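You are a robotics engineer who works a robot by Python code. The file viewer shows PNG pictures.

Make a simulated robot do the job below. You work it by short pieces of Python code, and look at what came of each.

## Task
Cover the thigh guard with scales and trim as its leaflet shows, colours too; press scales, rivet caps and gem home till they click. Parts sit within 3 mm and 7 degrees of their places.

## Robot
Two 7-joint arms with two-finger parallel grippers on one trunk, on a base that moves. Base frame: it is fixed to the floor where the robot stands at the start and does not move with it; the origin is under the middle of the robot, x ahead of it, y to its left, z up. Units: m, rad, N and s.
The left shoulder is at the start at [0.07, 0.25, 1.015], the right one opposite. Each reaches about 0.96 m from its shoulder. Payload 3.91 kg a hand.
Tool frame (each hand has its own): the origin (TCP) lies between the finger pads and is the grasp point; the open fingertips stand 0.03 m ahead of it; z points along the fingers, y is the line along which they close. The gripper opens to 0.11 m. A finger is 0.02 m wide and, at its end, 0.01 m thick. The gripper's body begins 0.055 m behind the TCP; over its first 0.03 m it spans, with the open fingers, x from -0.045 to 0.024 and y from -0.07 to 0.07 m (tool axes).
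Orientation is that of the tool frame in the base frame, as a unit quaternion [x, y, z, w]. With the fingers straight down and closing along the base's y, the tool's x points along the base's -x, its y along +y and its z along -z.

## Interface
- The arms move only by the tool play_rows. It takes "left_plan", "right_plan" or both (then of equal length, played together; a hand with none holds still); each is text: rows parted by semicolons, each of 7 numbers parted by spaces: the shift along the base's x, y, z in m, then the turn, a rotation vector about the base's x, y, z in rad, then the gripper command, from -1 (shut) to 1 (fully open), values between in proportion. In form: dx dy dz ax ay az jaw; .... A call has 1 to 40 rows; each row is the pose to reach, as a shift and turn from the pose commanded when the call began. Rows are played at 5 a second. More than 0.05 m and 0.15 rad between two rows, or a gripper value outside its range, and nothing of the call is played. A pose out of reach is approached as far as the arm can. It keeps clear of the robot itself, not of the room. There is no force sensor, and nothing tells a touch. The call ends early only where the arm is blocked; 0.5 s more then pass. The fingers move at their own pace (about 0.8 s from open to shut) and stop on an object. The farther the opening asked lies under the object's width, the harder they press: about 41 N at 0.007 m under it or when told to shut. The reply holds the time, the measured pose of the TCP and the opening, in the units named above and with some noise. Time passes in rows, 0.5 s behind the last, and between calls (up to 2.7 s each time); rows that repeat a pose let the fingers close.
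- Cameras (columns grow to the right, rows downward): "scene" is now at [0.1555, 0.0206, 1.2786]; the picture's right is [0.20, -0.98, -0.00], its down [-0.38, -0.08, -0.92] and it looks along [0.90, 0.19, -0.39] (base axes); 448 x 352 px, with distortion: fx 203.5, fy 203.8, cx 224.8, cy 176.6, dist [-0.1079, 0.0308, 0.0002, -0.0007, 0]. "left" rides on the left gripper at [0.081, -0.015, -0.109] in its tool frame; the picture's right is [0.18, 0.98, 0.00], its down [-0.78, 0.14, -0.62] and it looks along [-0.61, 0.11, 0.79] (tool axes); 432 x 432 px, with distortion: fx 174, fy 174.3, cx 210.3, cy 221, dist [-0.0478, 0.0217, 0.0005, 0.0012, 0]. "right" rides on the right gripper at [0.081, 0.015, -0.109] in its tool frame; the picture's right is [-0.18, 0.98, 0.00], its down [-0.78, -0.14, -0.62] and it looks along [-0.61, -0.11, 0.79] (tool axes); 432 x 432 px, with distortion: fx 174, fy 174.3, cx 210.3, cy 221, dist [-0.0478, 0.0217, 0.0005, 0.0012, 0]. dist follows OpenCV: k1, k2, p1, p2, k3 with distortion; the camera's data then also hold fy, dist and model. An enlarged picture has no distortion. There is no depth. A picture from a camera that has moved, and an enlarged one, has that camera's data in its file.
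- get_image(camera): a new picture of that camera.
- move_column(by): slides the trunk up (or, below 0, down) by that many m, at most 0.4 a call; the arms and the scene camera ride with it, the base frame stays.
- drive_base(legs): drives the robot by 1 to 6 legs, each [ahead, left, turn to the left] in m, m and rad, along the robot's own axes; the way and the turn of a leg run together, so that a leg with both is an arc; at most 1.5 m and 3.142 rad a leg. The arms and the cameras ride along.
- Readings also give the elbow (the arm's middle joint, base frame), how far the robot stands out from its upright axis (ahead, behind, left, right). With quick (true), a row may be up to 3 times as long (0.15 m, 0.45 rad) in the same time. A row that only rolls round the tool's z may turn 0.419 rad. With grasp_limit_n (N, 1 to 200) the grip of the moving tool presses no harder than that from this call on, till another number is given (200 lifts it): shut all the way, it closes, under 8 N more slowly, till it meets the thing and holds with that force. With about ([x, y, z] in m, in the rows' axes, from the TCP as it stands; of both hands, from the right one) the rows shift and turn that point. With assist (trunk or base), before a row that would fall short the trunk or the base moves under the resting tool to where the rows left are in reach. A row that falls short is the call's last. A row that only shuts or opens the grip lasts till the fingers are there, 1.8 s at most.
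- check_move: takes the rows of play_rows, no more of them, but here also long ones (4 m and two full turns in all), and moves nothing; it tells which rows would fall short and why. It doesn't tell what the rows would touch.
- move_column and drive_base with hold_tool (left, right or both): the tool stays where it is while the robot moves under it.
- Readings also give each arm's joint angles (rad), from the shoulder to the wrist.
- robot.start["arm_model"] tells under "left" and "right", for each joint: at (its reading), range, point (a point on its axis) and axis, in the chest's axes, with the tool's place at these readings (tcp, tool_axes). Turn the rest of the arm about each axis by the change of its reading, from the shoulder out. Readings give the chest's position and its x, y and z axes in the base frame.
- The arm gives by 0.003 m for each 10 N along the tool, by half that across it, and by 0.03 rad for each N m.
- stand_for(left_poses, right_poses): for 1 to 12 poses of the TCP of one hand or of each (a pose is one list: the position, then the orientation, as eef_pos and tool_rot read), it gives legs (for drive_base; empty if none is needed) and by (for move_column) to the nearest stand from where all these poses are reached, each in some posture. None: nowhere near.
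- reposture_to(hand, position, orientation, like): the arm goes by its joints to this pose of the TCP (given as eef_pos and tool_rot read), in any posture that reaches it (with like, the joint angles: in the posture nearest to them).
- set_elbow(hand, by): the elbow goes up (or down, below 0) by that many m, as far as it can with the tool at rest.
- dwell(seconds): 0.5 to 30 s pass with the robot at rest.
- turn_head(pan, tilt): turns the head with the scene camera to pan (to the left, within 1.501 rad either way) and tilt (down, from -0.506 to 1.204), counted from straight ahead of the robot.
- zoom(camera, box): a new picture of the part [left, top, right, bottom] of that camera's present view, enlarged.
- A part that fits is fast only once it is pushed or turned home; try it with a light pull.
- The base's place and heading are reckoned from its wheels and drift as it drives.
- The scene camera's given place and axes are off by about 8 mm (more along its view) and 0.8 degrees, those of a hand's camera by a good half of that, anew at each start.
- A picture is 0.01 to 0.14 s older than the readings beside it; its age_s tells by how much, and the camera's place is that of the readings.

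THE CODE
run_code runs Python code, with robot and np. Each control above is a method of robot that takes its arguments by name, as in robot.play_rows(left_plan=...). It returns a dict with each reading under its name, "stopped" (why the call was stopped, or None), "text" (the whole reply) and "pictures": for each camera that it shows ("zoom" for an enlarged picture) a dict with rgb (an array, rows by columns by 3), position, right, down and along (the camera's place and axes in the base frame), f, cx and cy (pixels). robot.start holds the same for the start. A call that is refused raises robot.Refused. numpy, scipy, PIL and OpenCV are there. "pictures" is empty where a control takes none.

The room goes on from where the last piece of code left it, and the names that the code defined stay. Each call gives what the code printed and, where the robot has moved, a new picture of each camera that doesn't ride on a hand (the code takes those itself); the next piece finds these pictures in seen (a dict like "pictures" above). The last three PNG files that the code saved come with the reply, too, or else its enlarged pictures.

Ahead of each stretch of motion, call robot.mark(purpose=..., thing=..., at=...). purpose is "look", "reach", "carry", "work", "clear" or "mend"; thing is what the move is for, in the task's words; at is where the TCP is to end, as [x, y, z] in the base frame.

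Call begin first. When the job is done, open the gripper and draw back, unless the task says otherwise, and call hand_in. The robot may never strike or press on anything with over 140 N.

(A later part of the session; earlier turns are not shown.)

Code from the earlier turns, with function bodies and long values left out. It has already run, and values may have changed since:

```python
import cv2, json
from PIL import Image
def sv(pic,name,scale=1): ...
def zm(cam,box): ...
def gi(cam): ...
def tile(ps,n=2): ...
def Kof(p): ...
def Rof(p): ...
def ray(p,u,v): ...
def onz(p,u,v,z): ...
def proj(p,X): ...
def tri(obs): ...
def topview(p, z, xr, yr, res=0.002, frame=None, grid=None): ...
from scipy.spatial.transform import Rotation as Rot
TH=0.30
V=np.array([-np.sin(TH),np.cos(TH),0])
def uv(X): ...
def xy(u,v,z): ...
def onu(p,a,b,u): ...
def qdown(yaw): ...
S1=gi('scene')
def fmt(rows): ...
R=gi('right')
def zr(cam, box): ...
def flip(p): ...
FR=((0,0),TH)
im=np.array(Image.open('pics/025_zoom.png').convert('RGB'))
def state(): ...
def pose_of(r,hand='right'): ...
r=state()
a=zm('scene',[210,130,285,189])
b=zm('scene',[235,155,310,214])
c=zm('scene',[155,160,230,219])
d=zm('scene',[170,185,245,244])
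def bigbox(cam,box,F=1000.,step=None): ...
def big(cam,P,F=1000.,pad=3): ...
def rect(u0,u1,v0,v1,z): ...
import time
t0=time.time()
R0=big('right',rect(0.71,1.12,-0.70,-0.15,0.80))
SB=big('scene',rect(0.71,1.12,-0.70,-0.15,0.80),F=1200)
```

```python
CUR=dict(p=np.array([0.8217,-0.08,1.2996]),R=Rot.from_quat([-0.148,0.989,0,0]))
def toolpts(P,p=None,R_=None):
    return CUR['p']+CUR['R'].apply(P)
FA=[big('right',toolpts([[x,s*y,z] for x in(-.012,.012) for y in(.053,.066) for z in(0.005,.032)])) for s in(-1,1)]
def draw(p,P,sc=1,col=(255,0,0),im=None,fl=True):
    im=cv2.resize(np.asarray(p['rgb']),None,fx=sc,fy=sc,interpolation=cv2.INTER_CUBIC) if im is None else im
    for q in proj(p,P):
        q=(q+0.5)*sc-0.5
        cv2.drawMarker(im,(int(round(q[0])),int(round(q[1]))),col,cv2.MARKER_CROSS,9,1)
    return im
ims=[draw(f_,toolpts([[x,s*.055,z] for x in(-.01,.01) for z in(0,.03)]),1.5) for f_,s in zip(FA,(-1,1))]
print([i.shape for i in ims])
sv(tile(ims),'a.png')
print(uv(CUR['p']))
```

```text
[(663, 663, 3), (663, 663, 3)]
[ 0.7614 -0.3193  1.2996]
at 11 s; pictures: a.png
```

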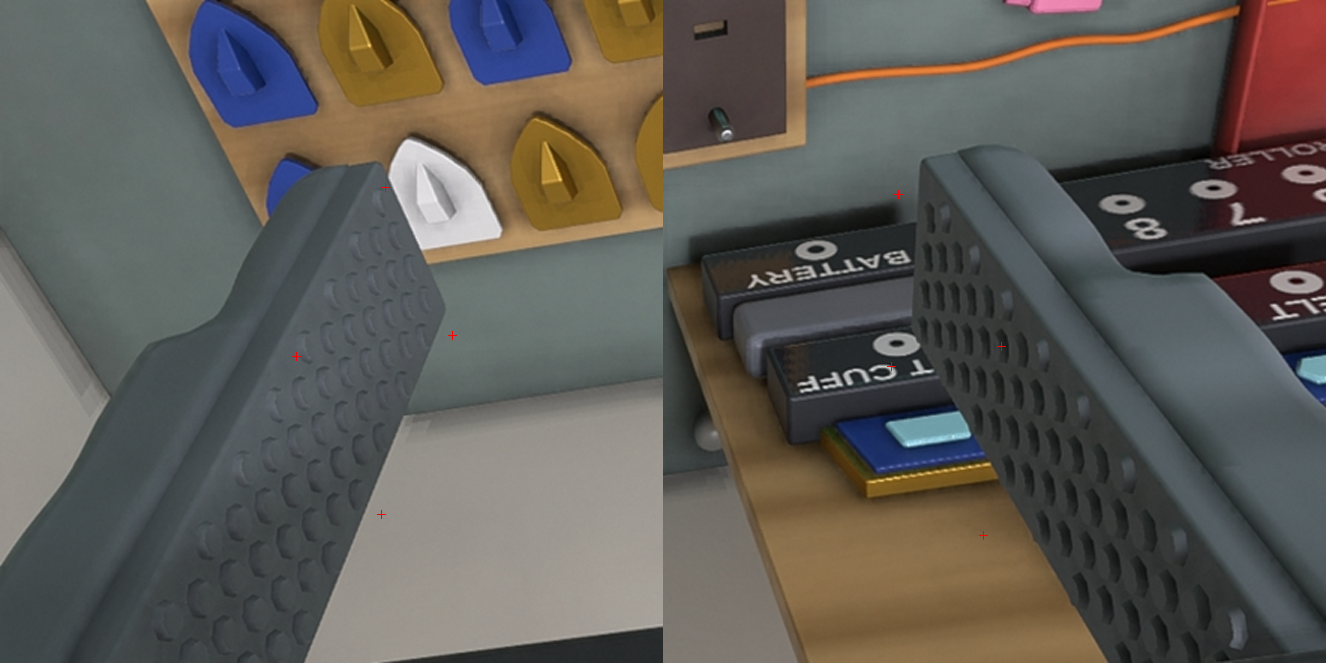

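```python
RD=Rot.from_quat(qdown(TH))
CMD={'right':dict(p=np.array([0.8212,-0.0798,1.2998]),R=Rot.from_quat([-0.1483,0.989,0,0]),w=0.11),
     'left':dict(p=np.array([0.7905,0.3612,1.2152]),R=Rot.from_quat([-0.149,0.989,0,0]),w=0.11)}
MEAS={}
def jaw(w): return float(np.clip(w/0.055-1,-1,1))
def seg(p0,R0_,w0,p1,R1,w1,step=0.04,astep=0.12,ease=True,nmin=1):
    d=np.linalg.norm(p1-p0); rv=(R1*R0_.inv()).as_rotvec(); a=np.linalg.norm(rv)
    k=1.25 if ease else 1.0
    n=max(nmin,int(np.ceil(max(k*d/step,k*a/astep)-1e-6)))
    out=[]
    for i in range(1,n+1):
        t=i/n; s=t-0.25*np.sin(2*np.pi*t)/(2*np.pi) if ease else t
        out.append((p0+s*(p1-p0),Rot.from_rotvec(s*rv)*R0_,w0+t*(w1-w0)))
    return out
def plan(wps,hand='right'):
    c=CMD[hand]; p,R_,w=c['p'],c['R'],c['w']; out=[]
    for wp in wps:
        p1=np.array(wp.get('p',p),float); R1=wp.get('R',R_); w1=wp.get('w',w)
        out+=seg(p,R_,w,p1,R1,w1,wp.get('step',0.04),wp.get('astep',0.12),wp.get('ease',False),wp.get('n',1))
        p,R_,w=p1,R1,w1
    return out
def torows(ps,hand):
    c=CMD[hand]
    return fmt([list(p-c['p'])+list((R_*c['R'].inv()).as_rotvec())+[jaw(w)] for p,R_,w in ps])
def note(r,hand='right',quiet=False):
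    for h in('left','right'):
        MEAS[h]=dict(p=np.array(r[h+'_eef_pos']),R=Rot.from_quat(r[h+'_tool_rot']),w=r[h+'_grip_width'],q=np.array(r[h+'_joint angles']),e=np.array(r[h+'_elbow']))
    MEAS['r']=r
    m=MEAS[hand];c=CMD[hand]
    if not quiet: print('t',r['time'],'stop',r['stopped'],'uvz',uv(m['p']),'err mm',np.round(uv(m['p']-c['p'])*1e3,1),'rot',np.round(uv((m['R']*c['R'].inv()).as_rotvec()),3),'w',m['w'],'elb',np.round(uv(m['e']),2),'q',m['q'])
def play(ps,hand='right',quiet=False,**kw):
    r=robot.play_rows(**{hand+'_plan':torows(ps,hand)},**kw)
    CMD[hand]=dict(p=ps[-1][0].copy(),R=ps[-1][1],w=ps[-1][2])
    note(r,hand,quiet)
    if r['stopped']: print(r['text'])
    return r
def go(wps,hand='right',**kw): return play(plan(wps,hand),hand,**kw)
def chk(wps,hand='right'):
    print(robot.check_move(**{hand+'_plan':torows(plan(wps,hand),hand)})['text'])
w1=dict(p=xy(0.80,-0.40,1.04),R=RD,w=0.03,ease=True)
chk([w1,dict(p=xy(0.845,-0.464,0.84),step=0.1),dict(p=xy(1.0,-0.64,0.86),step=0.1),dict(p=xy(0.77,-0.25,0.84),step=0.1)])
robot.mark(purpose='reach',thing='blue scale',at=list(xy(0.845,-0.464,0.84)))
r=go([w1])
R1=big('right',rect(0.75,1.03,-0.66,-0.19,0.80),F=800); R1['m']=MEAS['right']
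sv(topview(R1,0.80,(0.70,1.12),(-0.72,-0.14),0.00045,frame=FR,grid=0.05),'a.png')
```

```text
every row is in reach
t 13.4 stop None uvz [ 0.801  -0.3993  1.0408] err mm [1.  0.7 0.8] rot [-0.    -0.002 -0.003] w 0.03 elb [ 0.58 -0.7   1.22] q [ 1.861  1.059 -1.723  2.075 -1.405  1.592 -2.135]
at 13 s; pictures: scene, a.png
```

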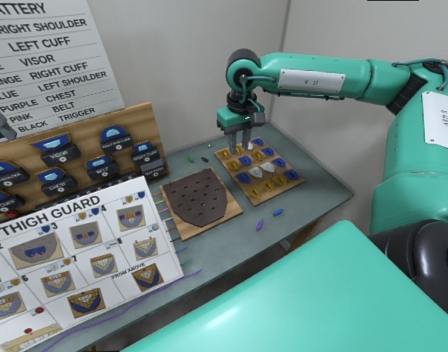

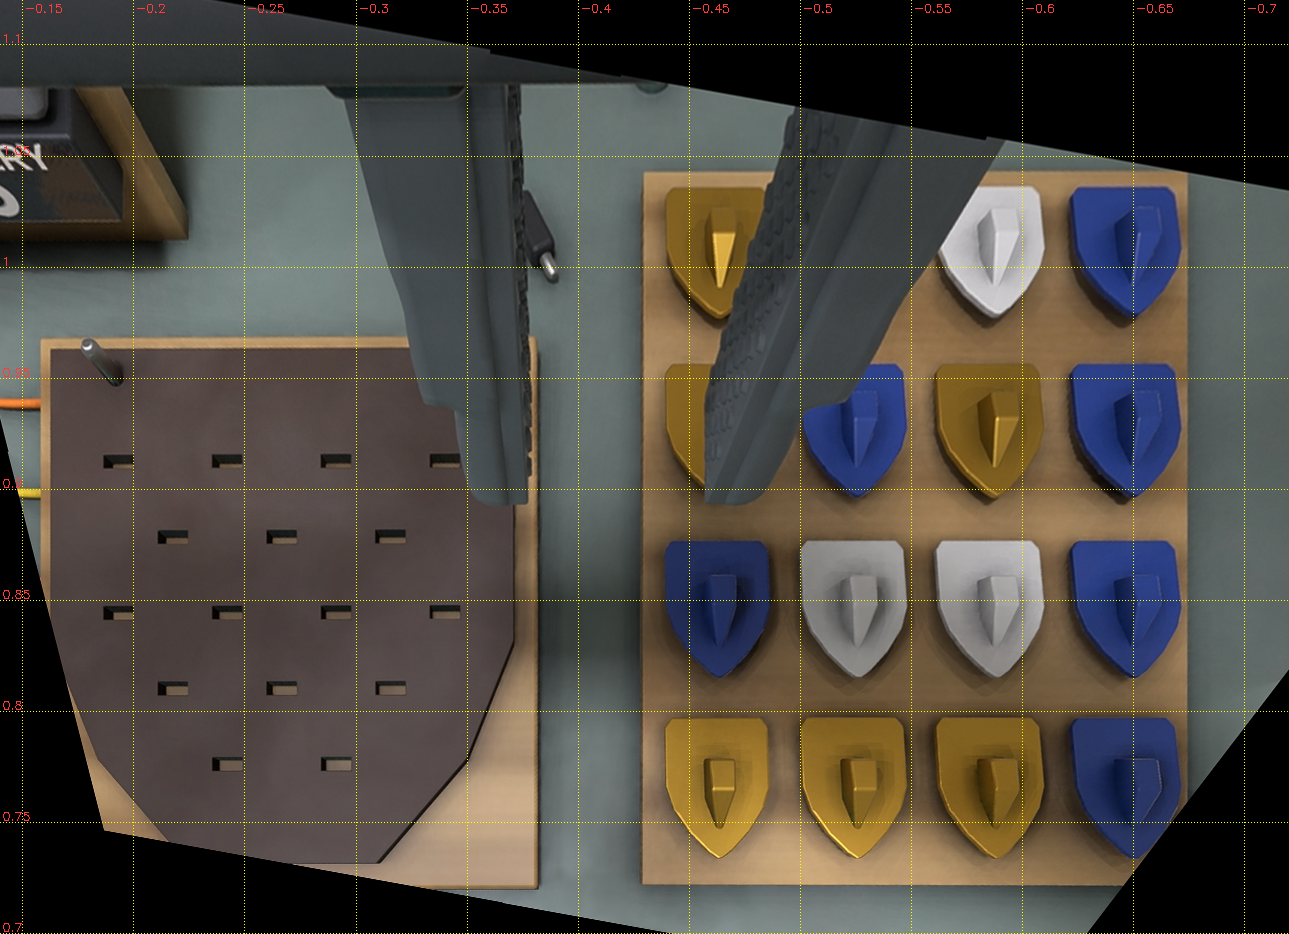

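```python
print(MEAS['r']['stands out'],MEAS['r']['robot x, y, heading'])
AM=robot.start['arm_model']
def fk(q,hand='right',chest=None):
    m=AM[hand]; Rm=np.eye(3); t=np.zeros(3); pts=[]
    for i in range(7):
        p=np.array(m['point'][i]); a=np.array(m['axis'][i]); a=a/np.linalg.norm(a)
        pts.append(Rm@p+t)
        Ri=Rot.from_rotvec(a*(q[i]-m['at'][i])).as_matrix()
        t=Rm@(p-Ri@p)+t; Rm=Rm@Ri
    tcp=Rm@np.array(m['tcp'])+t; A=Rm@np.array(m['tool_axes']).T
    if chest is None: chest=(np.array(MEAS['r']['chest position']),np.array(MEAS['r']['chest axes']).T)
    c,C=chest
    return C@tcp+c,C@A,np.array([C@p+c for p in pts])
p,A,pts=fk(MEAS['right']['q']); print(p,MEAS['right']['p'],A); print(np.array([uv(x) for x in pts]))
print('wall',uv(onz(R,432-1-806/2,432-1-693/2,0.79)),uv(onz(R,432-1-625/2,432-1-415/2,0.79)))
Sx=gi('scene'); print(uv(onz(Sx,1060/3,583/3,0.79)),uv(onz(Sx,808/3,365/3,0.79)))
CUR=dict(p=MEAS['right']['p'],R=MEAS['right']['R'])
FB=big('right',toolpts([[x,y,z] for x in(-.012,.012) for y in(-.022,.022) for z in(0.01,.032)]))
sv(draw(FB,toolpts([[x,s*.015,z] for x in(-.01,.01) for z in(0,.03) for s in(-1,1)]),2),'a.png')
```

```text
[0.61, 0.29, 0.582, 0.665] [0.3258, -0.0157, 0.299]
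[ 0.8797 -0.1447  1.0444] [ 0.8832 -0.1448  1.0408] [[-0.9556 -0.2945  0.0069]
 [-0.2945  0.9556 -0.0018]
 [-0.0061 -0.0037 -1.    ]]
[[ 0.3772 -0.2844  1.1648]
 [ 0.3772 -0.36    1.1649]
 [ 0.4332 -0.4647  1.1816]
 [ 0.5817 -0.6994  1.223 ]
 [ 0.6617 -0.6099  1.2289]
 [ 0.7964 -0.3975  1.2344]
 [ 0.7968 -0.3977  1.1794]]
wall [ 0.5791 -0.8119  0.79  ] [ 1.0915 -0.8111  0.79  ]
[ 0.5816 -0.7833  0.79  ] [ 1.1097 -0.7837  0.79  ]
at 13 s; pictures: a.png
```

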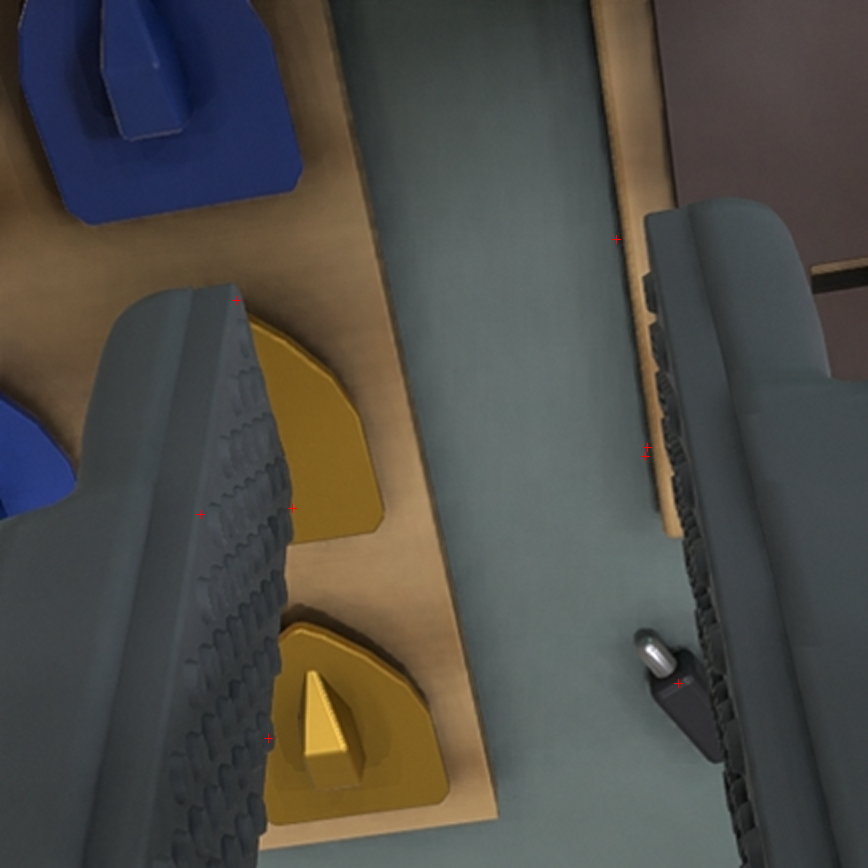

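```python
robot.mark(purpose='reach',thing='blue scale',at=list(xy(0.845,-0.464,0.84)))
r=robot.drive_base(legs=[[0.02,0.11,0.0]],hold_tool='right'); note(r); print(r['text'])
```

```text
t 16.7 stop None uvz [ 0.8027 -0.3964  1.0426] err mm [2.7 3.6 2.6] rot [-0.    -0.002 -0.003] w 0.03 elb [ 0.51 -0.63  1.2 ] q [ 1.89   1.314 -1.731  2.058 -1.436  1.662 -2.398]
time: 16.7
left_eef_pos: [0.7791, 0.4744, 1.2166]
left_tool_rot: [-0.149, 0.989, 0.0, 0.0]
left_grip_width: 0.1098
left_joint angles: [2.032, 0.754, -1.555, 1.693, 1.955, -1.85, 0.998]
left_elbow: [0.4934, 0.6865, 1.2985]
right_eef_pos: [0.884, -0.1415, 1.0426]
right_tool_rot: [-0.148, 0.989, 0.0, 0.001]
right_grip_width: 0.03
right_joint angles: [1.89, 1.314, -1.731, 2.058, -1.436, 1.662, -2.398]
right_elbow: [0.6778, -0.4519, 1.1986]
trunk travel left (down, up): [-0.597, 0.343]
robot x, y, heading: [0.3187, 0.0982, 0.296]
stands out: [0.609, 0.29, 0.582, 0.708]
chest position: [0.3179, 0.1001, 1.1623]
chest axes: [[0.9556, 0.2945, -0.0034], [-0.2945, 0.9557, 0.0004], [0.0033, 0.0006, 1.0]]
head pan, tilt: [-0.501, 0.852]
at 17 s; pictures: scene
```

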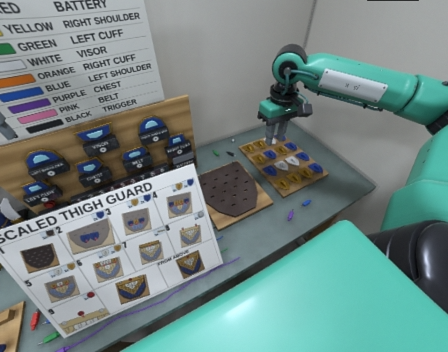

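```python
R2=big('right',rect(0.75,1.03,-0.66,-0.19,0.80),F=800); R2['m']=MEAS['right']
# slot layout (du,dv) from the guard's centre line at the lowest row
SL=[(0,.5),(0,-.5),(1,1),(1,0),(1,-1),(2,1.5),(2,.5),(2,-.5),(2,-1.5),(3,1),(3,0),(3,-1),(4,1.5),(4,.5),(4,-.5),(4,-1.5)]
def patch(p,c,hu,hv,res=0.0001):
    return topview(p,c[2],(c[0]-hu,c[0]+hu-res/2),(c[1]-hv,c[1]+hv-res/2),res,frame=FR), c[0]+hu-res/2, c[1]+hv-res/2
def findslot(p,c,su=0.0052,sv_=0.013,srch=0.004,res=0.0001,dbg=None):
    im,ut,vt=patch(p,c,su/2+srch+0.002,sv_/2+srch+0.002,res)
    lab=cv2.cvtColor(cv2.GaussianBlur(im,(0,0),1.5),cv2.COLOR_RGB2LAB).astype(np.float32)
    bord=np.concatenate([lab[:8].reshape(-1,3),lab[-8:].reshape(-1,3),lab[:,:8].reshape(-1,3),lab[:,-8:].reshape(-1,3)])
    D=np.linalg.norm((lab-np.median(bord,0))*[1,1.5,1.5],axis=2)
    Dm=np.minimum(D,14)
    a=int(su/res);b=int(sv_/res)
    sc=cv2.boxFilter(Dm,-1,(b,a),normalize=False)*2-cv2.boxFilter(Dm,-1,(b+20,a+20),normalize=False)
    n=int(srch/res); H,W=D.shape
    sub=sc[H//2-n:H//2+n,W//2-n:W//2+n]; i,j=np.unravel_index(sub.argmax(),sub.shape); i+=H//2-n; j+=W//2-n
    def edge(prof,x0,sgn):
        # half-level crossing between the outside and the first plateau inside
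        g=np.linalg.norm(np.gradient(prof,axis=0),axis=1); k=np.arange(max(x0-7,1),min(x0+8,len(g)-1))
        k0=k[g[k].argmax()]; den=g[k0-1]-2*g[k0]+g[k0+1]
        return k0+(np.clip(0.5*(g[k0-1]-g[k0+1])/den,-1,1) if den<0 else 0)
    pu=lab[:,j-b//2+20:j+b//2-20].mean(1)
    e0=edge(pu,i-a//2,1); e1=edge(pu,i+a//2,-1)
    pv=lab[i-a//2+6:i-a//2+16].mean(0); pv=np.concatenate([pv,lab[i+a//2-16:i+a//2-6].mean(0)],1)
    f0=edge(pv,j-b//2,1); f1=edge(pv,j+b//2,-1)
    if dbg is not None:
        im=im.copy(); cv2.rectangle(im,(int(round(f0)),int(round(e0))),(int(round(f1)),int(round(e1))),(0,255,0),1); dbg.append(im)
    return np.array([ut-(e0+e1)/2*res,vt-(f0+f1)/2*res,c[2]]),((e1-e0)*res,(f1-f0)*res),float(sub.max()/(a*b*14))
def slots_of(p,u0,v0,du,dv,z=0.80,dbg=None,skip=()):
    out={}
    for k,(a,b) in enumerate(SL):
        if k in skip: continue
        out[k]=findslot(p,(u0+a*du,v0+b*dv,z),su=0.0054*du/0.033,sv_=0.013*du/0.033,dbg=dbg)
    return out
dbg=[]
s0=slots_of(R0,0.774,-0.274,0.0331,0.0475,dbg=dbg)
s1=slots_of(R1,0.776,-0.2665,0.034,0.049,dbg=dbg)
sv(tile(dbg,8),'a.png',0.7)
for k in s0: print(k,s0[k][0],np.round(np.array(s0[k][1])*1e3,2),round(s0[k][2],2),'|',s1[k][0],np.round(np.array(s1[k][1])*1e3,2),round(s1[k][2],2))
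sv(topview(R2,0.80,(0.70,1.12),(-0.72,-0.14),0.00045,frame=FR,grid=0.05),'b.png')
```

```text
0 [ 0.7746 -0.2499  0.8   ] [ 5.94 13.33] 0.67 | [ 0.7766 -0.2421  0.8   ] [ 6.04 13.65] 0.7
1 [ 0.7746 -0.2974  0.8   ] [ 5.82 13.21] 0.65 | [ 0.7767 -0.291   0.8   ] [ 6.05 13.54] 0.69
2 [ 0.8077 -0.2262  0.8   ] [ 6.   13.15] 0.67 | [ 0.8106 -0.2176  0.8   ] [ 6.05 13.51] 0.68
3 [ 0.8077 -0.2737  0.8   ] [ 5.81 13.25] 0.69 | [ 0.8106 -0.2665  0.8   ] [ 6.02 13.62] 0.68
4 [ 0.8077 -0.3216  0.8   ] [ 5.8  13.39] 0.6 | [ 0.8108 -0.3155  0.8   ] [ 6.06 13.54] 0.69
5 [ 0.8408 -0.2025  0.8   ] [ 5.96 13.17] 0.66 | [ 0.8445 -0.1931  0.8   ] [ 5.94 13.48] 0.68
6 [ 0.8408 -0.2501  0.8   ] [ 5.91 13.36] 0.66 | [ 0.8447 -0.242   0.8   ] [ 5.81 13.56] 0.69
7 [ 0.8408 -0.2976  0.8   ] [ 6.08 13.33] 0.6 | [ 0.8448 -0.291   0.8   ] [ 6.05 13.5 ] 0.68
8 [ 0.8407 -0.3454  0.8   ] [ 5.99 13.43] 0.61 | [ 0.8449 -0.34    0.8   ] [ 6.07 13.59] 0.67
9 [ 0.8738 -0.2263  0.8   ] [ 5.9  13.07] 0.65 | [ 0.8786 -0.2176  0.8   ] [ 5.99 13.56] 0.67
10 [ 0.8738 -0.2738  0.8   ] [ 6.02 13.29] 0.63 | [ 0.8787 -0.2666  0.8   ] [ 6.03 13.53] 0.64
11 [ 0.8739 -0.3216  0.8   ] [ 5.95 13.33] 0.65 | [ 0.8789 -0.3154  0.8   ] [ 5.99 13.52] 0.67
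12 [ 0.9069 -0.2026  0.8   ] [ 5.89 13.19] 0.68 | [ 0.9134 -0.1932  0.8   ] [ 4.45 13.6 ] 0.67
13 [ 0.907  -0.2501  0.8   ] [ 5.8 13.2] 0.65 | [ 0.9136 -0.2421  0.8   ] [ 4.28 13.64] 0.68
14 [ 0.9071 -0.2977  0.8   ] [ 5.77 13.05] 0.67 | [ 0.9137 -0.291   0.8   ] [ 4.35 13.64] 0.67
15 [ 0.9069 -0.3452  0.8   ] [ 5.86 12.71] 0.69 | [ 0.9138 -0.3401  0.8   ] [ 4.41 13.73] 0.66
at 17 s; pictures: a.png, b.png
```

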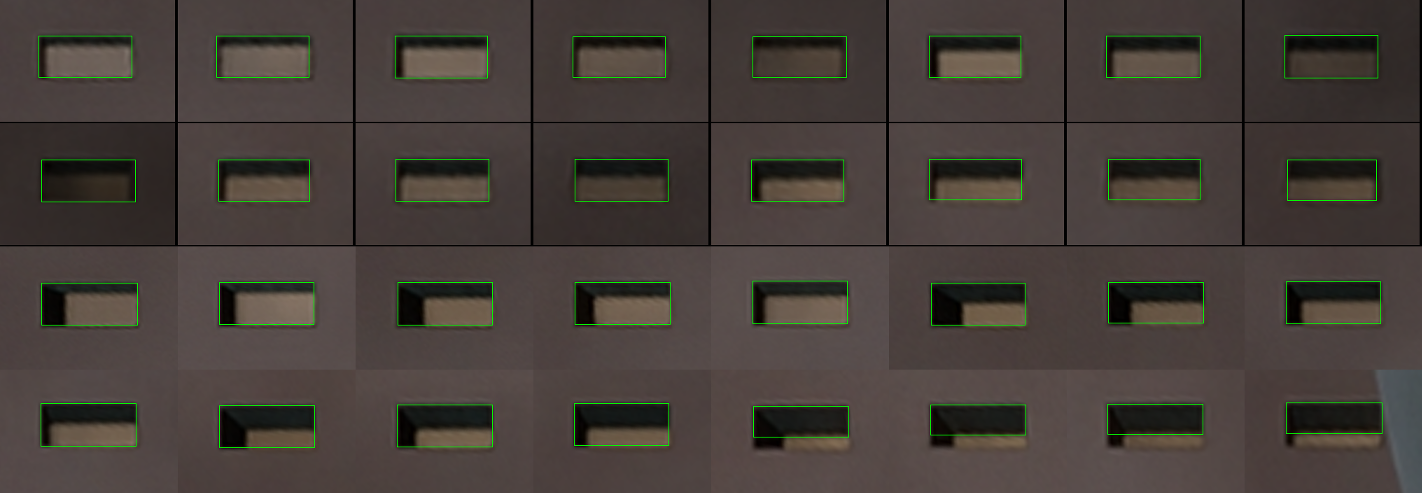

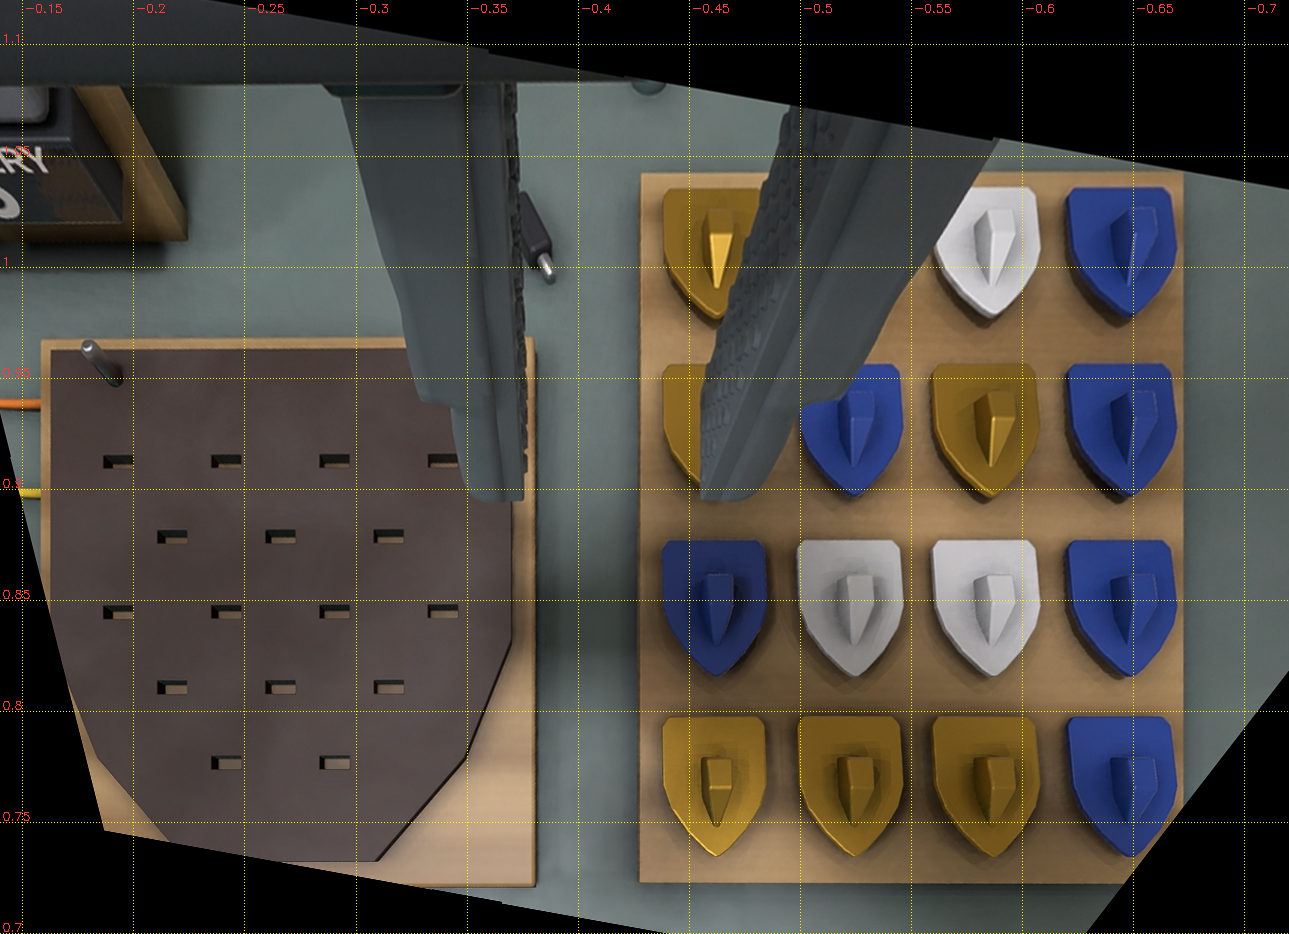

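```python
from scipy.optimize import least_squares
def fixslot(res,su):
    c,(a,b),sc=res
    if abs(a-su)>0.0005: c=c.copy(); c[0]+=a/2-su/2
    return c
s2=slots_of(R2,0.7775,-0.266,0.0339,0.0487)
R0['m']=dict(p=np.array([0.8217,-0.08,1.2996]),R=Rot.from_quat([-0.148,0.989,0,0]))
def mnom(p):
    m=p['m']; return m['R'].inv()*Rot.from_matrix(Rof(p)), m['R'].inv().apply(p['position']-m['p'])
for p in(R0,R1,R2): a,b=mnom(p); print(a.as_rotvec(),b)
MN_R=Rot.concatenate([mnom(p)[0] for p in(R0,R1,R2)]).mean(); MN_t=np.mean([mnom(p)[1] for p in(R0,R1,R2)],0)
def toolof(p):
    Rc=Rot.from_matrix(Rof(p)); Rt=Rc*MN_R.inv(); return np.array(p['position'])-Rt.apply(MN_t),Rt
def nrm(p,X):
    c=(np.atleast_2d(X)-p['position'])@Rof(p); return c[:,:2]/c[:,2:]
def pixn(p,a,b,sc=1): return np.array([((a+.5)/sc-.5-p['cx'])/p['f'],((b+.5)/sc-.5-p['cy'])/p['f']])
OBS=[]  # (pic, epoch, {slot: normalised xy})
for p,s_,ep,su in((R0,s0,0,0.0059),(R1,s1,0,0.00603),(R2,s2,1,0.00603)):
    OBS.append((dict(tool=toolof(p)),ep,{k:nrm(p,xy(*fixslot(v,su)))[0] for k,v in s_.items()}))
FO=[(pixn(FA[0],381,162,1.5),1,-1,.11),(pixn(FA[0],447,307,1.5),-1,-1,.11),(pixn(FA[1],257,159,1.5),1,1,.11),(pixn(FA[1],249,330,1.5),-1,1,.11),
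    (pixn(FB,236,284,2),1,-1,.03),(pixn(FB,645,214,2),1,1,.03)]
def slotpos(g,k):
    a,b=SL[k]; c,s_=np.cos(g[3]),np.sin(g[3]); du,dv=a*g[4],b*g[5]
    return xy(g[0]+c*du-s_*dv,g[1]+s_*du+c*dv,g[2])
def resid(x,verbose=False):
    MR=MN_R*Rot.from_rotvec(x[:3]); Mt=MN_t+x[3:6]; g=x[6:12]; e0=x[12:15]; xf,dl=x[15:17]
    out=[x[:3]/0.008,x[3:6]/0.005,e0/[0.003,0.003,0.004],[(xf-0.01)/0.001,dl/0.001]]
    for i,(pi,ep,ob) in enumerate(OBS):
        d=x[17+6*i:23+6*i]; tp,tR=pi['tool']; tp=tp+d[:3]; tR=Rot.from_rotvec(d[3:])*tR
        out+=[d[:3]/0.0004,d[3:]/0.001]
        gg=g.copy()
        if ep==0: gg[[0,1,3]]+=e0
        X=np.array([slotpos(gg,k) for k in ob]); c=(tR*MR).inv().apply(X-(tp+tR.apply(Mt)))
        e=(c[:,:2]/c[:,2:]-np.array(list(ob.values())))*c[:,2:]
        if verbose: print('pic',i,'rms mm',np.sqrt((e**2).mean())*1e3,'d',np.round(d*1e3,2))
        out.append(e.ravel()/0.00012)
    for n,sx,sy,w in FO:
        c=MR.inv().apply(np.array([sx*xf,sy*(w/2+dl),0.03])-Mt); e=(c[:2]/c[2]-n)*c[2]
        if verbose: print('finger',np.round(e*1e3,2))
        out.append(e/0.0002)
    return np.concatenate([np.ravel(o) for o in out])
def calib():
    global MT_R,MT_t,G,XC
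    x0=np.r_[np.zeros(6),0.777,-0.266,0.805,0,0.033,0.0475,0,0,0,0.01,0,np.zeros(6*len(OBS))]
    sol=least_squares(resid,x0,x_scale=1e-3,loss='soft_l1'); x=XC=sol.x; resid(x,True)
    sd=np.sqrt(np.diag(np.linalg.inv(sol.jac.T@sol.jac)))
    print('rot',x[:3],sd[:3]); print('t',x[3:6],sd[3:6]); print('guard',np.round(x[6:12]*1e3,2),np.round(sd[6:12]*1e3,2)); print('epoch',x[12:15],'finger',x[15:17])
    MT_R=MN_R*Rot.from_rotvec(x[:3]); MT_t=MN_t+x[3:6]; G=x[6:12]
calib()
```

```text
[-0.4824 -0.5753  1.678 ] [ 0.0814  0.0136 -0.1091]
[-0.4819 -0.5773  1.6745] [ 0.0809  0.0139 -0.1111]
[-0.4799 -0.5779  1.6744] [ 0.0804  0.0134 -0.1085]
pic 0 rms mm 0.07158800730456968 d [ 0.25  0.14  0.01  0.28 -0.6   1.3 ]
pic 1 rms mm 0.03943264678222575 d [-0.23 -0.11 -0.78 -0.68  0.54 -0.77]
pic 2 rms mm 0.03224159113516817 d [-0.01 -0.03  0.69  0.27 -0.03 -0.05]
finger [ 0.01 -0.09]
finger [0.   0.02]
finger [0.06 0.05]
finger [-0.03 -0.01]
finger [-0.02 -0.05]
finger [-0.03  0.09]
rot [-0.0036  0.0014  0.0049] [0.0019 0.0018 0.0016]
t [-0.002  -0.0015 -0.    ] [0.0004 0.0003 0.0006]
guard [ 777.75 -273.16  821.58   -1.45   32.01   46.01] [0.74 0.66 2.06 2.21 0.12 0.17]
epoch [-0.0013 -0.0013 -0.0011] finger [0.0097 0.0009]
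at 17 s; pictures: none, as the robot has not moved
```

```python
def cor(p,d=None):
    tp,tR=toolof(p)
    if d is not None: tp=tp+d[:3]; tR=Rot.from_rotvec(d[3:])*tR
    q={k:v for k,v in p.items()}; M=(tR*MT_R).as_matrix()
    q.update(position=tp+tR.apply(MT_t),right=M[:,0],down=M[:,1],along=M[:,2],tp=tp,tR=tR); return q
C2=cor(R2,XC[17+12:23+12])
sv(topview(C2,0.82,(0.70,1.06),(-0.68,-0.40),0.0003,frame=FR,grid=0.02),'a.png')
def crop(p,X,h=110,sc=3):
    q=proj(p,X)[0]; x0=int(q[0])-h; y0=int(q[1])-h
    M=np.array([[sc,0,-x0*sc+(sc-1)/2],[0,sc,-y0*sc+(sc-1)/2]],float)
    o={k:v for k,v in p.items()}
    o['rgb']=cv2.warpAffine(np.asarray(p['rgb']),M,(2*h*sc,2*h*sc),flags=cv2.INTER_CUBIC)
    o['f']=p['f']*sc; o['cx']=(p['cx']-x0)*sc+(sc-1)/2; o['cy']=(p['cy']-y0)*sc+(sc-1)/2
    return o
cs=[crop(C2,xy(a,b,0.825),100,3) for a,b in((0.768,-0.458),(0.768,-0.574),(0.845,-0.516),(0.845,-0.574))]
sv(tile([np.clip(c['rgb']*1.3,0,255).astype(np.uint8) for c in cs]),'b.png')
```

```text
at 17 s; pictures: a.png, b.png
```

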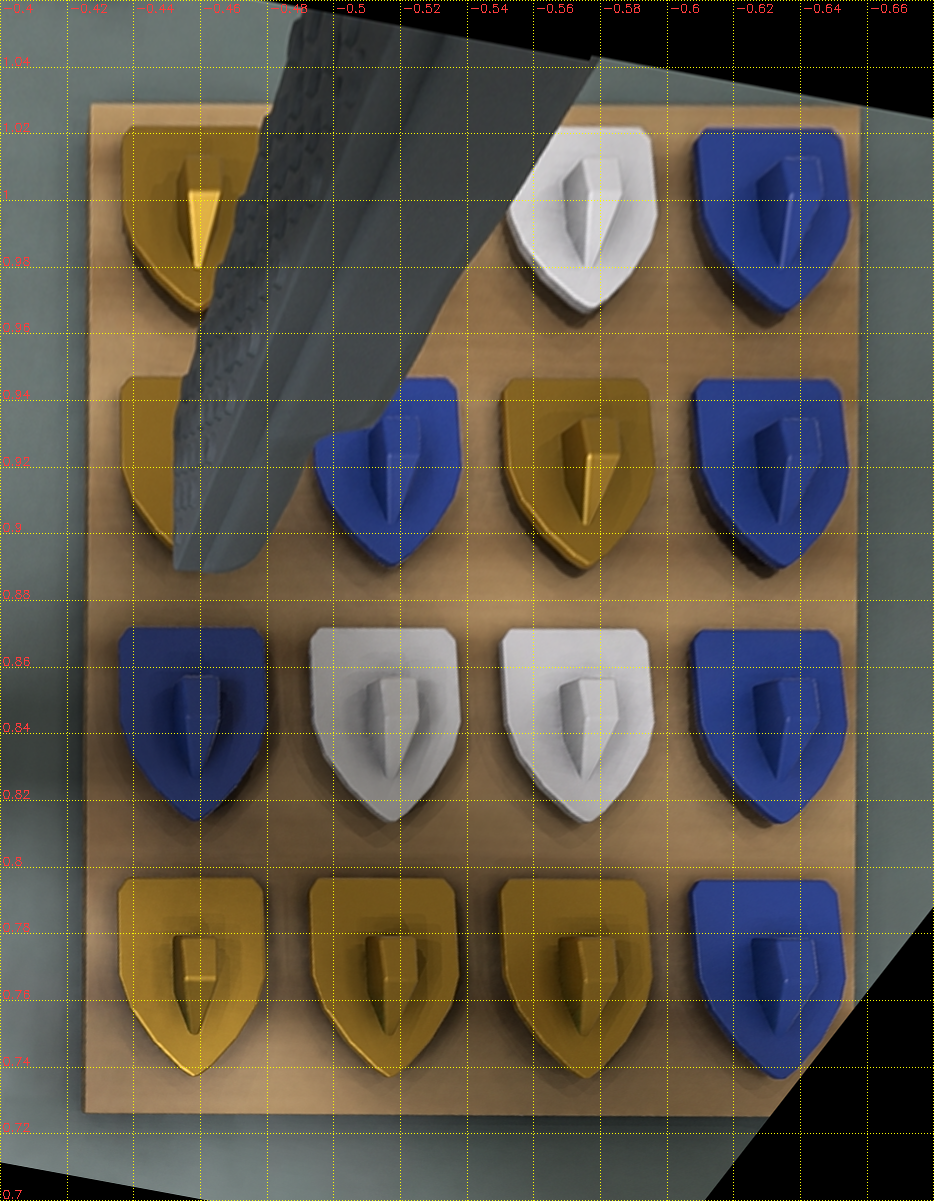

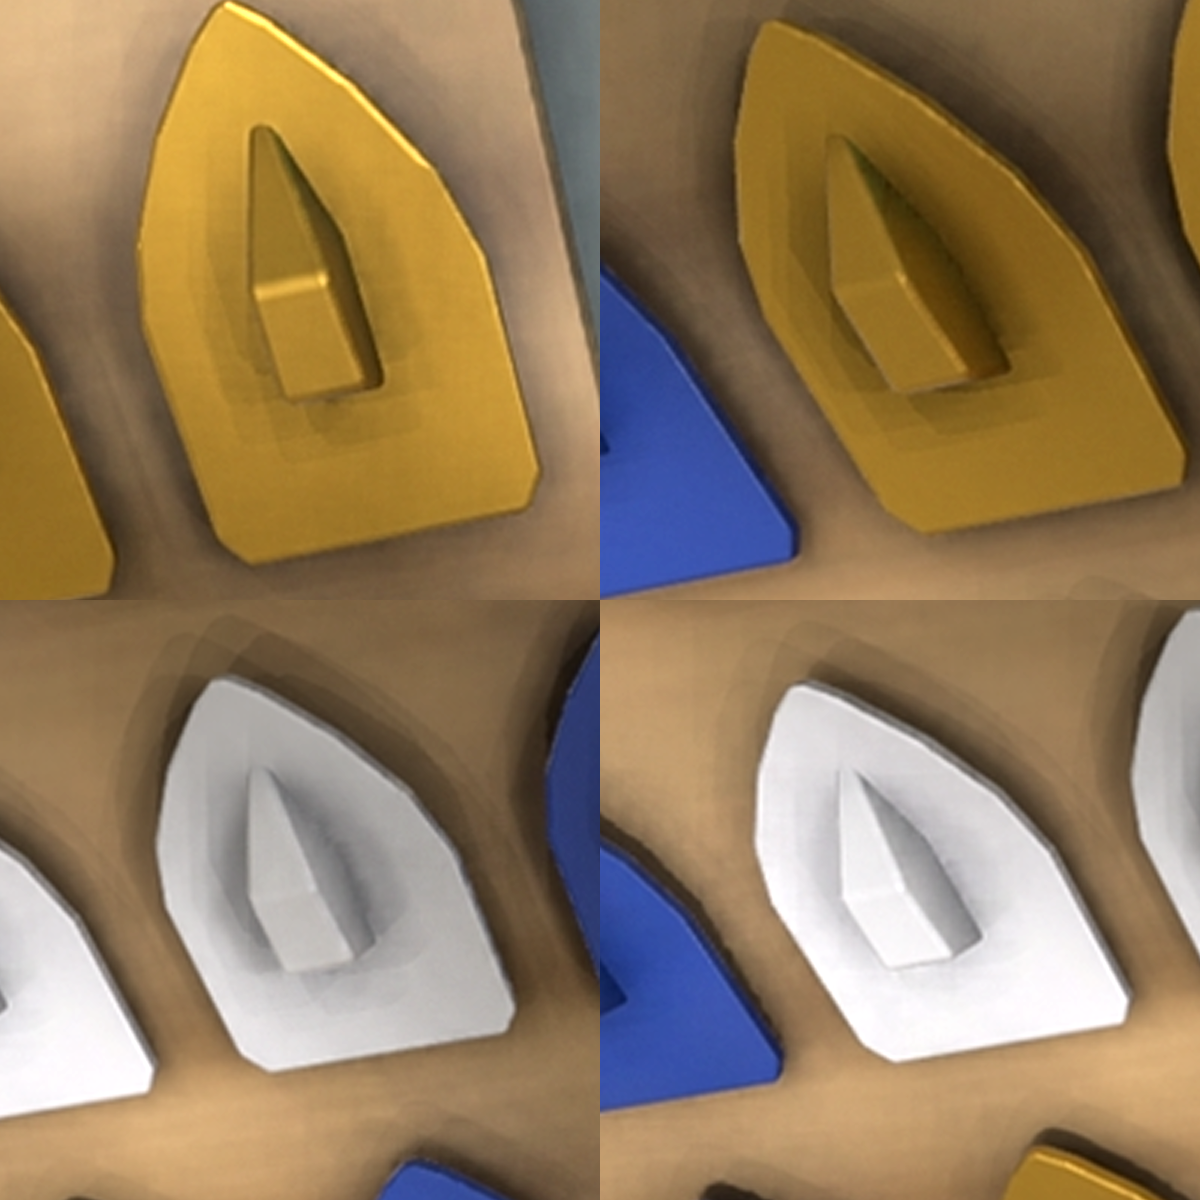

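```python
print(uv(C2['tp']),uv((C2['tR']*RD.inv()).as_rotvec()))
CMD['right']['p']=C2['tp'].copy()
robot.mark(purpose='reach',thing='blue scale',at=list(xy(0.847,-0.457,0.855)))
r=go([dict(p=xy(0.847,-0.457,0.905),w=0.026,ease=True)])
def shot(P,F=800):
    b=gi('right'); q=proj(cor(b),P); p=bigbox('right',[q[:,0].min()-3,q[:,1].min()-3,q[:,0].max()+3,q[:,1].max()+3],F); p['m']=MEAS['right']; return p
R3=shot(rect(0.76,0.95,-0.60,-0.19,0.82),F=600)
C3=cor(R3); print(uv(C3['tp']),uv((C3['tR']*RD.inv()).as_rotvec()),mnom(R3)[1])
sv(topview(C3,0.8216,(0.70,1.06),(-0.68,-0.16),0.0004,frame=FR,grid=0.02),'a.png')
```

```text
[ 0.8032 -0.3968  1.0422] [-0.0019 -0.0018 -0.0023]
t 18.2 stop None uvz [ 0.8451 -0.4594  0.9057] err mm [-1.9 -2.4  0.7] rot [-0.004 -0.001  0.001] w 0.0258 elb [ 0.52 -0.63  1.17] q [ 1.672  1.309 -1.862  1.855 -1.607  1.375 -2.595]
[ 0.8452 -0.4609  0.9054] [-0.0049 -0.0012 -0.0038] [ 0.0807  0.0126 -0.1093]
at 18 s; pictures: scene, a.png
```

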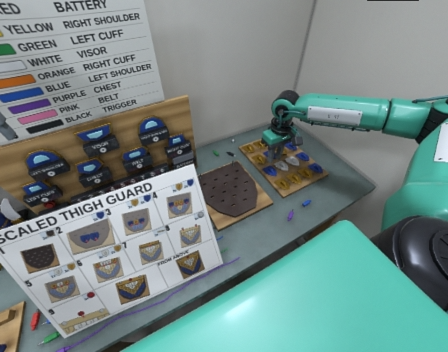

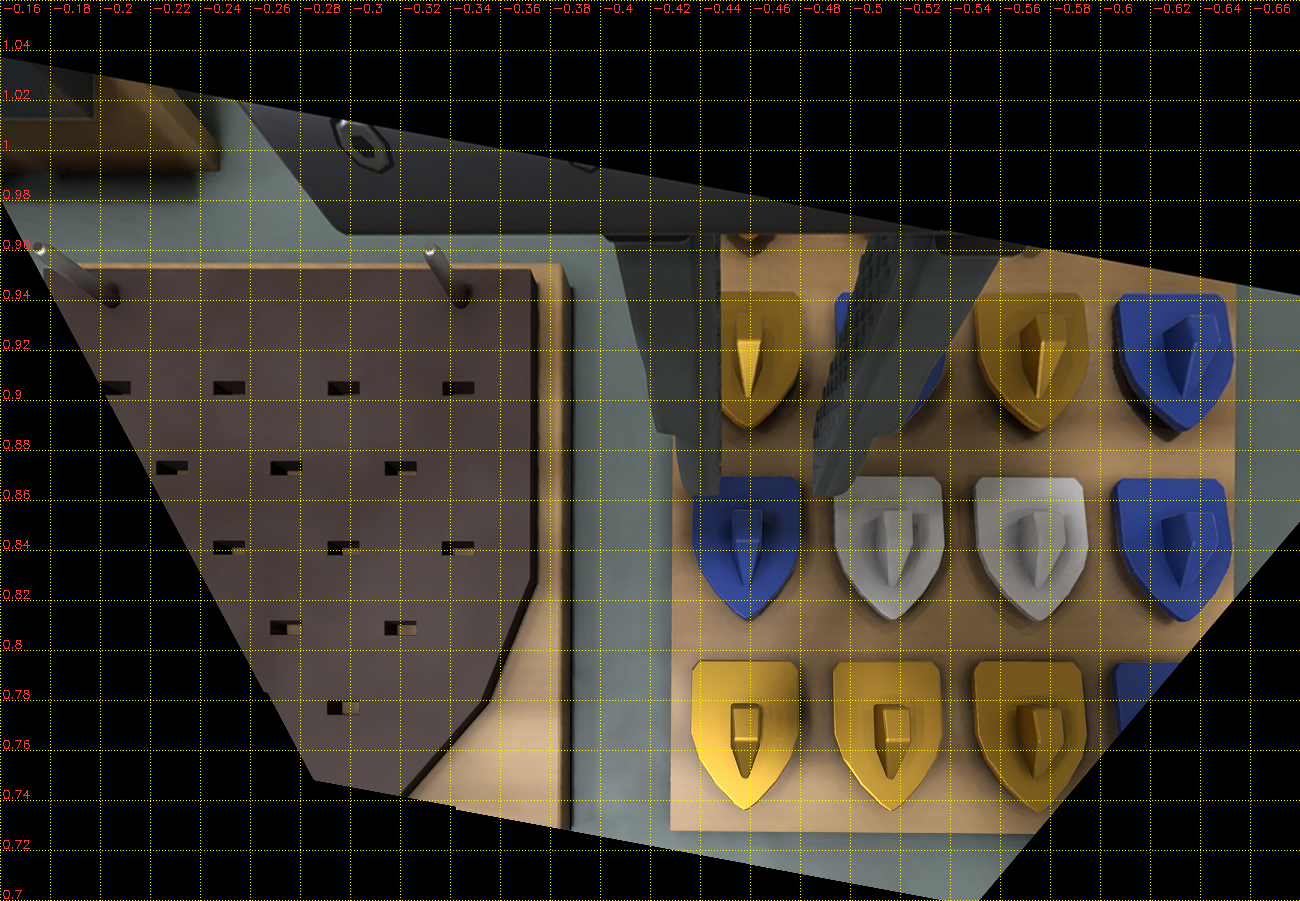

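```python
dbg=[]
s3={k:findslot(C3,uv(slotpos(G,k))+[0,-0.001,0],su=0.0058,sv_=0.0128,dbg=dbg) for k in (1,3,4,6,7,8,9,10,11,13,14,15)}
sv(tile(dbg,6),'a.png',0.7)
for k,v in s3.items(): print(k,np.round((v[0]-uv(slotpos(G,k)))*1e3,2),np.round(np.array(v[1])*1e3,2))
cs3=[crop(C3,xy(a,b,0.825),100,3) for a,b in((0.768,-0.458),(0.768,-0.574),(0.845,-0.458),(0.845,-0.574))]
sv(tile([np.clip(c['rgb']*1.3,0,255).astype(np.uint8) for c in cs3]),'b.png')
```

```text
1 [-0.61 -0.83  0.  ] [ 5.92 12.68]
3 [-0.64 -0.97  0.  ] [ 5.91 12.69]
4 [-0.81 -0.76  0.  ] [ 6.04 12.72]
6 [-0.64 -1.16  0.  ] [ 5.65 12.65]
7 [-0.78 -0.9   0.  ] [ 5.83 12.64]
8 [-0.78 -0.71  0.  ] [ 5.72 12.8 ]
9 [-0.77 -1.28  0.  ] [ 5.69 12.58]
10 [-0.84 -1.05  0.  ] [ 5.8  12.66]
11 [-0.94 -0.8   0.  ] [ 5.88 12.75]
13 [-0.79 -1.21  0.  ] [ 5.47 12.63]
14 [-0.87 -0.95  0.  ] [ 5.63 12.7 ]
15 [-0.65 -0.79  0.  ] [ 5.12 12.74]
at 18 s; pictures: a.png, b.png
```

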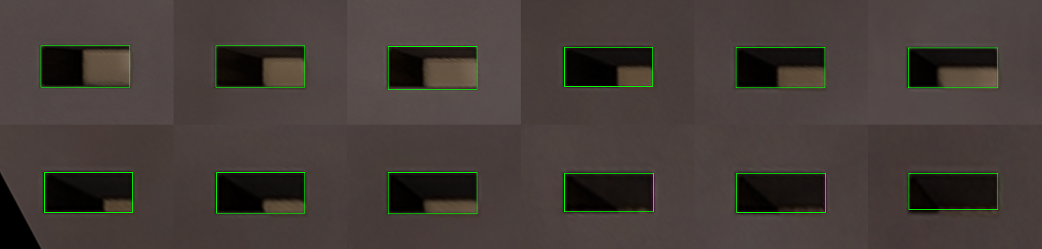

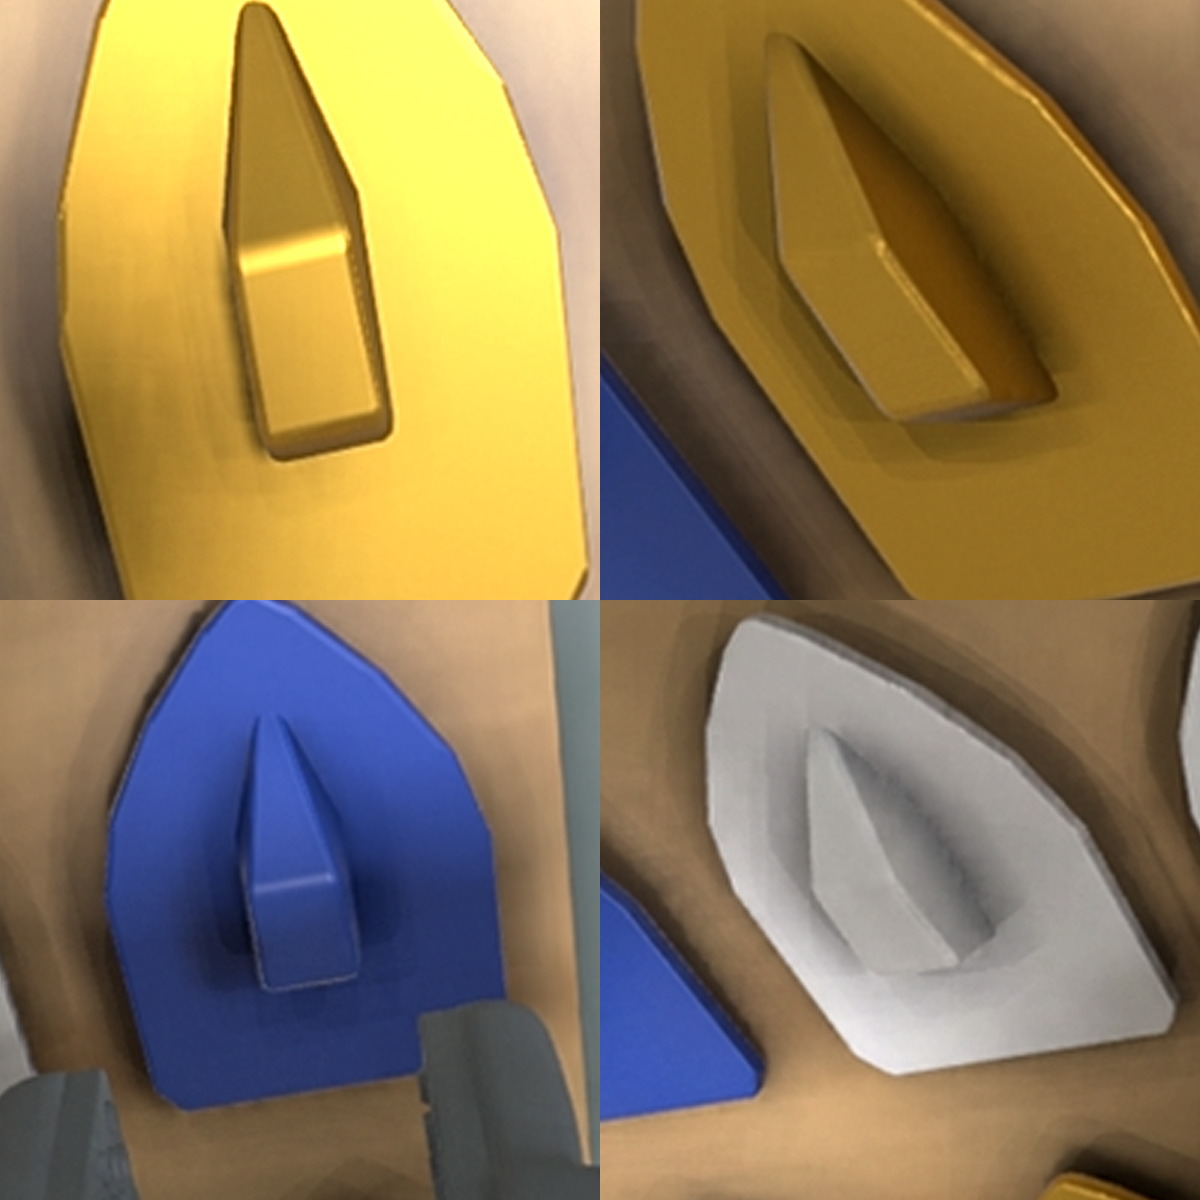

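```python
OBS.append((dict(tool=toolof(R3)),1,{k:nrm(C3,xy(*fixslot(v,0.0058)))[0] for k,v in s3.items()}))
_resid=resid
def resid(x,verbose=False):
    return np.r_[_resid(x,verbose),(x[10]-0.032)/2e-5,(x[11]-0.046)/2e-5]
calib()
C2=cor(R2,XC[17+12:23+12]); C3=cor(R3,XC[17+18:23+18])
def repose(c,C):
    for k in('position','right','down','along'): c[k]=C[k]
for c in cs: repose(c,C2)
for c in cs3: repose(c,C3)
D_=[(cs[0],0,0,{'A-':(289,400),'A+':(363,389),'B-':(257,292),'B+':(326,279),'C+':(382,385),'D0':(262,126),'E0':(226,3),'F-':(252,563),'F+':(531,504),'H+':(345,236)}),
(cs[1],0,2,{'A-':(297,393),'A+':(372,380),'B-':(235,290),'B+':(303,277),'C+':(408,371),'D0':(238,137),'E0':(172,21),'F-':(326,533),'F+':(583,485)}),
(cs[3],1,2,{'A-':(291,367),'A+':(352,358),'B-':(243,298),'B+':(304,288),'C+':(381,341),'D0':(248,166),'E0':(200,82),'F-':(294,462),'F+':(526,421)}),
(cs3[0],0,0,{'A-':(268,434),'A+':(381,412),'B-':(240,268),'B+':(348,240),'C+':(393,436),'C-':(275,462),'D0':(255,3),'H+':(358,190)}),
(cs3[1],0,2,{'A-':(292,420),'A+':(388,396),'B-':(185,263),'B+':(281,243),'C+':(458,395),'D0':(180,35),'H+':(338,190)}),
(cs3[2],1,0,{'A-':(263,391),'A+':(357,377),'B-':(252,290),'B+':(333,276),'D0':(268,112),'F-':(184,510)}),
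(cs3[3],1,2,{'A-':(275,375),'A+':(358,362),'B-':(214,297),'B+':(292,283),'C+':(397,332),'D0':(219,127),'E0':(148,17),'F-':(296,474),'F+':(568,431)})]
names='ABCDEFH'
def rs(x):
    v0,pu,pv,yaw=x[:4]; out=[]
    for c,row,col,ob in D_:
        for k,q in ob.items():
            a,w,z=x[4+3*names.index(k[0]):][:3]; sg={'+':1,'-':-1,'0':0}[k[1]]
            du=a+row*pu; dv=sg*w-col*pv
            out+=list(proj(c,xy(0.77+du-yaw*dv,v0+dv+yaw*du,z))[0]-q)
    return np.r_[out,x[5::3]*10]
x0=np.r_[-0.458,0.075,0.057,0,np.tile([0,0.004,0.825],7)]
so=least_squares(rs,x0,x_scale=1e-3); print(np.sqrt((so.fun**2).mean())); print(so.x[:4])
for i,n in enumerate(names): print(n,np.round(so.x[4+3*i:7+3*i]*1e3,1))
print(uv(C3['tp']),uv((C3['tR']*RD.inv()).as_rotvec()))
```

```text
pic 0 rms mm 0.0709591835469972 d [ 0.36  0.11 -0.08  0.11 -0.82  1.15]
pic 1 rms mm 0.04126157622407703 d [-0.33 -0.08 -1.03 -0.8   0.4  -0.8 ]
pic 2 rms mm 0.03647564859625561 d [-0.22 -0.3   0.47 -0.02  0.07 -1.02]
pic 3 rms mm 0.04853458421421109 d [0.2  0.26 0.16 0.72 0.17 0.75]
finger [ 0.01 -0.06]
finger [0.   0.05]
finger [0.05 0.02]
finger [-0.03 -0.04]
finger [-0.01 -0.04]
finger [-0.02  0.08]
rot [-0.0025  0.0018  0.0054] [0.0013 0.0015 0.0015]
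t [-0.0021 -0.0016 -0.0001] [0.0004 0.0003 0.0006]
guard [ 777.37 -273.22  821.41   -2.97   32.     46.  ] [0.62 0.43 0.72 2.18 0.02 0.02]
epoch [-0.0011 -0.0011  0.    ] finger [0.0097 0.0009]
2.185783518671789
[-0.4576  0.076   0.058  -0.0061]
A [  7.1   5.  828.3]
B [ -5.3   4.5 831. ]
C [  9.    5.4 818.7]
D [-20.7  -0.  822. ]
E [-33.4  -0.  823.4]
F [ 27.2  19.1 815.2]
H [ -8.2   5.8 821.1]
[ 0.8455 -0.4607  0.9056] [-0.0042 -0.0012 -0.003 ]
at 18 s; pictures: none, as the robot has not moved
```

```python
TILT=np.radians(7.8)
RT=Rot.from_rotvec(V*TILT)*RD
ZT=RT.apply([0,0,1])
CMD['right']['p']=C3['tp'].copy()
def tray(row,col):
    du=row*0.076; dv=-col*0.058; yaw=-0.0055
    return np.array([0.77+du-yaw*dv,-0.4576+dv+yaw*du,0.819])
def grasp_tcp(S_): return xy(S_[0]+0.003,S_[1],S_[2]+0.0008)-0.03*ZT
g=grasp_tcp(tray(1,0)); print(uv(g))
r=go([dict(p=g+[0,0,0.02],R=RT,w=0.022,n=2),dict(p=g+[0,0,0.004],n=1)])
R4=shot(rect(0.80,0.88,-0.55,-0.28,0.82),F=700); C4=cor(R4); print(uv(C4['tp']),uv((C4['tR']*RT.inv()).as_rotvec()),mnom(R4)[1])
SM={n:so.x[4+3*i:7+3*i].copy() for i,n in enumerate(names)}
def smodel(S_): return np.array([xy(S_[0]+a,S_[1]+sg*w,z-0.819+S_[2]) for a,w,z in SM.values() for sg in(-1,1)])
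c=crop(C4,xy(0.84,-0.458,0.825),150,3)
sv(draw(c,smodel(tray(1,0)))[::-1,::-1],'a.png')
for k in (1,4,8): 
    v=findslot(C4,uv(slotpos(G,k)),su=0.0058,sv_=0.0128); print(k,np.round((v[0]-uv(slotpos(G,k)))*1e3,2),np.round(np.array(v[1])*1e3,2))
```

```text
[ 0.8531 -0.458   0.8495]
t 19.3 stop None uvz [ 0.8532 -0.4564  0.8542] err mm [0.2 1.6 0.7] rot [-0.002 -0.    -0.002] w 0.0216 elb [ 0.56 -0.61  1.16] q [ 1.578  1.199 -1.888  1.719 -1.552  1.377 -2.632]
[ 0.8531 -0.4558  0.8541] [-0.0011 -0.0028 -0.0044] [ 0.0813  0.0143 -0.1092]
1 [4.65 4.65 0.  ] [ 5.6 12.8]
4 [-1.    1.25  0.  ] [ 6.03 12.91]
8 [-0.8   1.14  0.  ] [ 5.77 12.91]
at 19 s; pictures: scene, a.png
```

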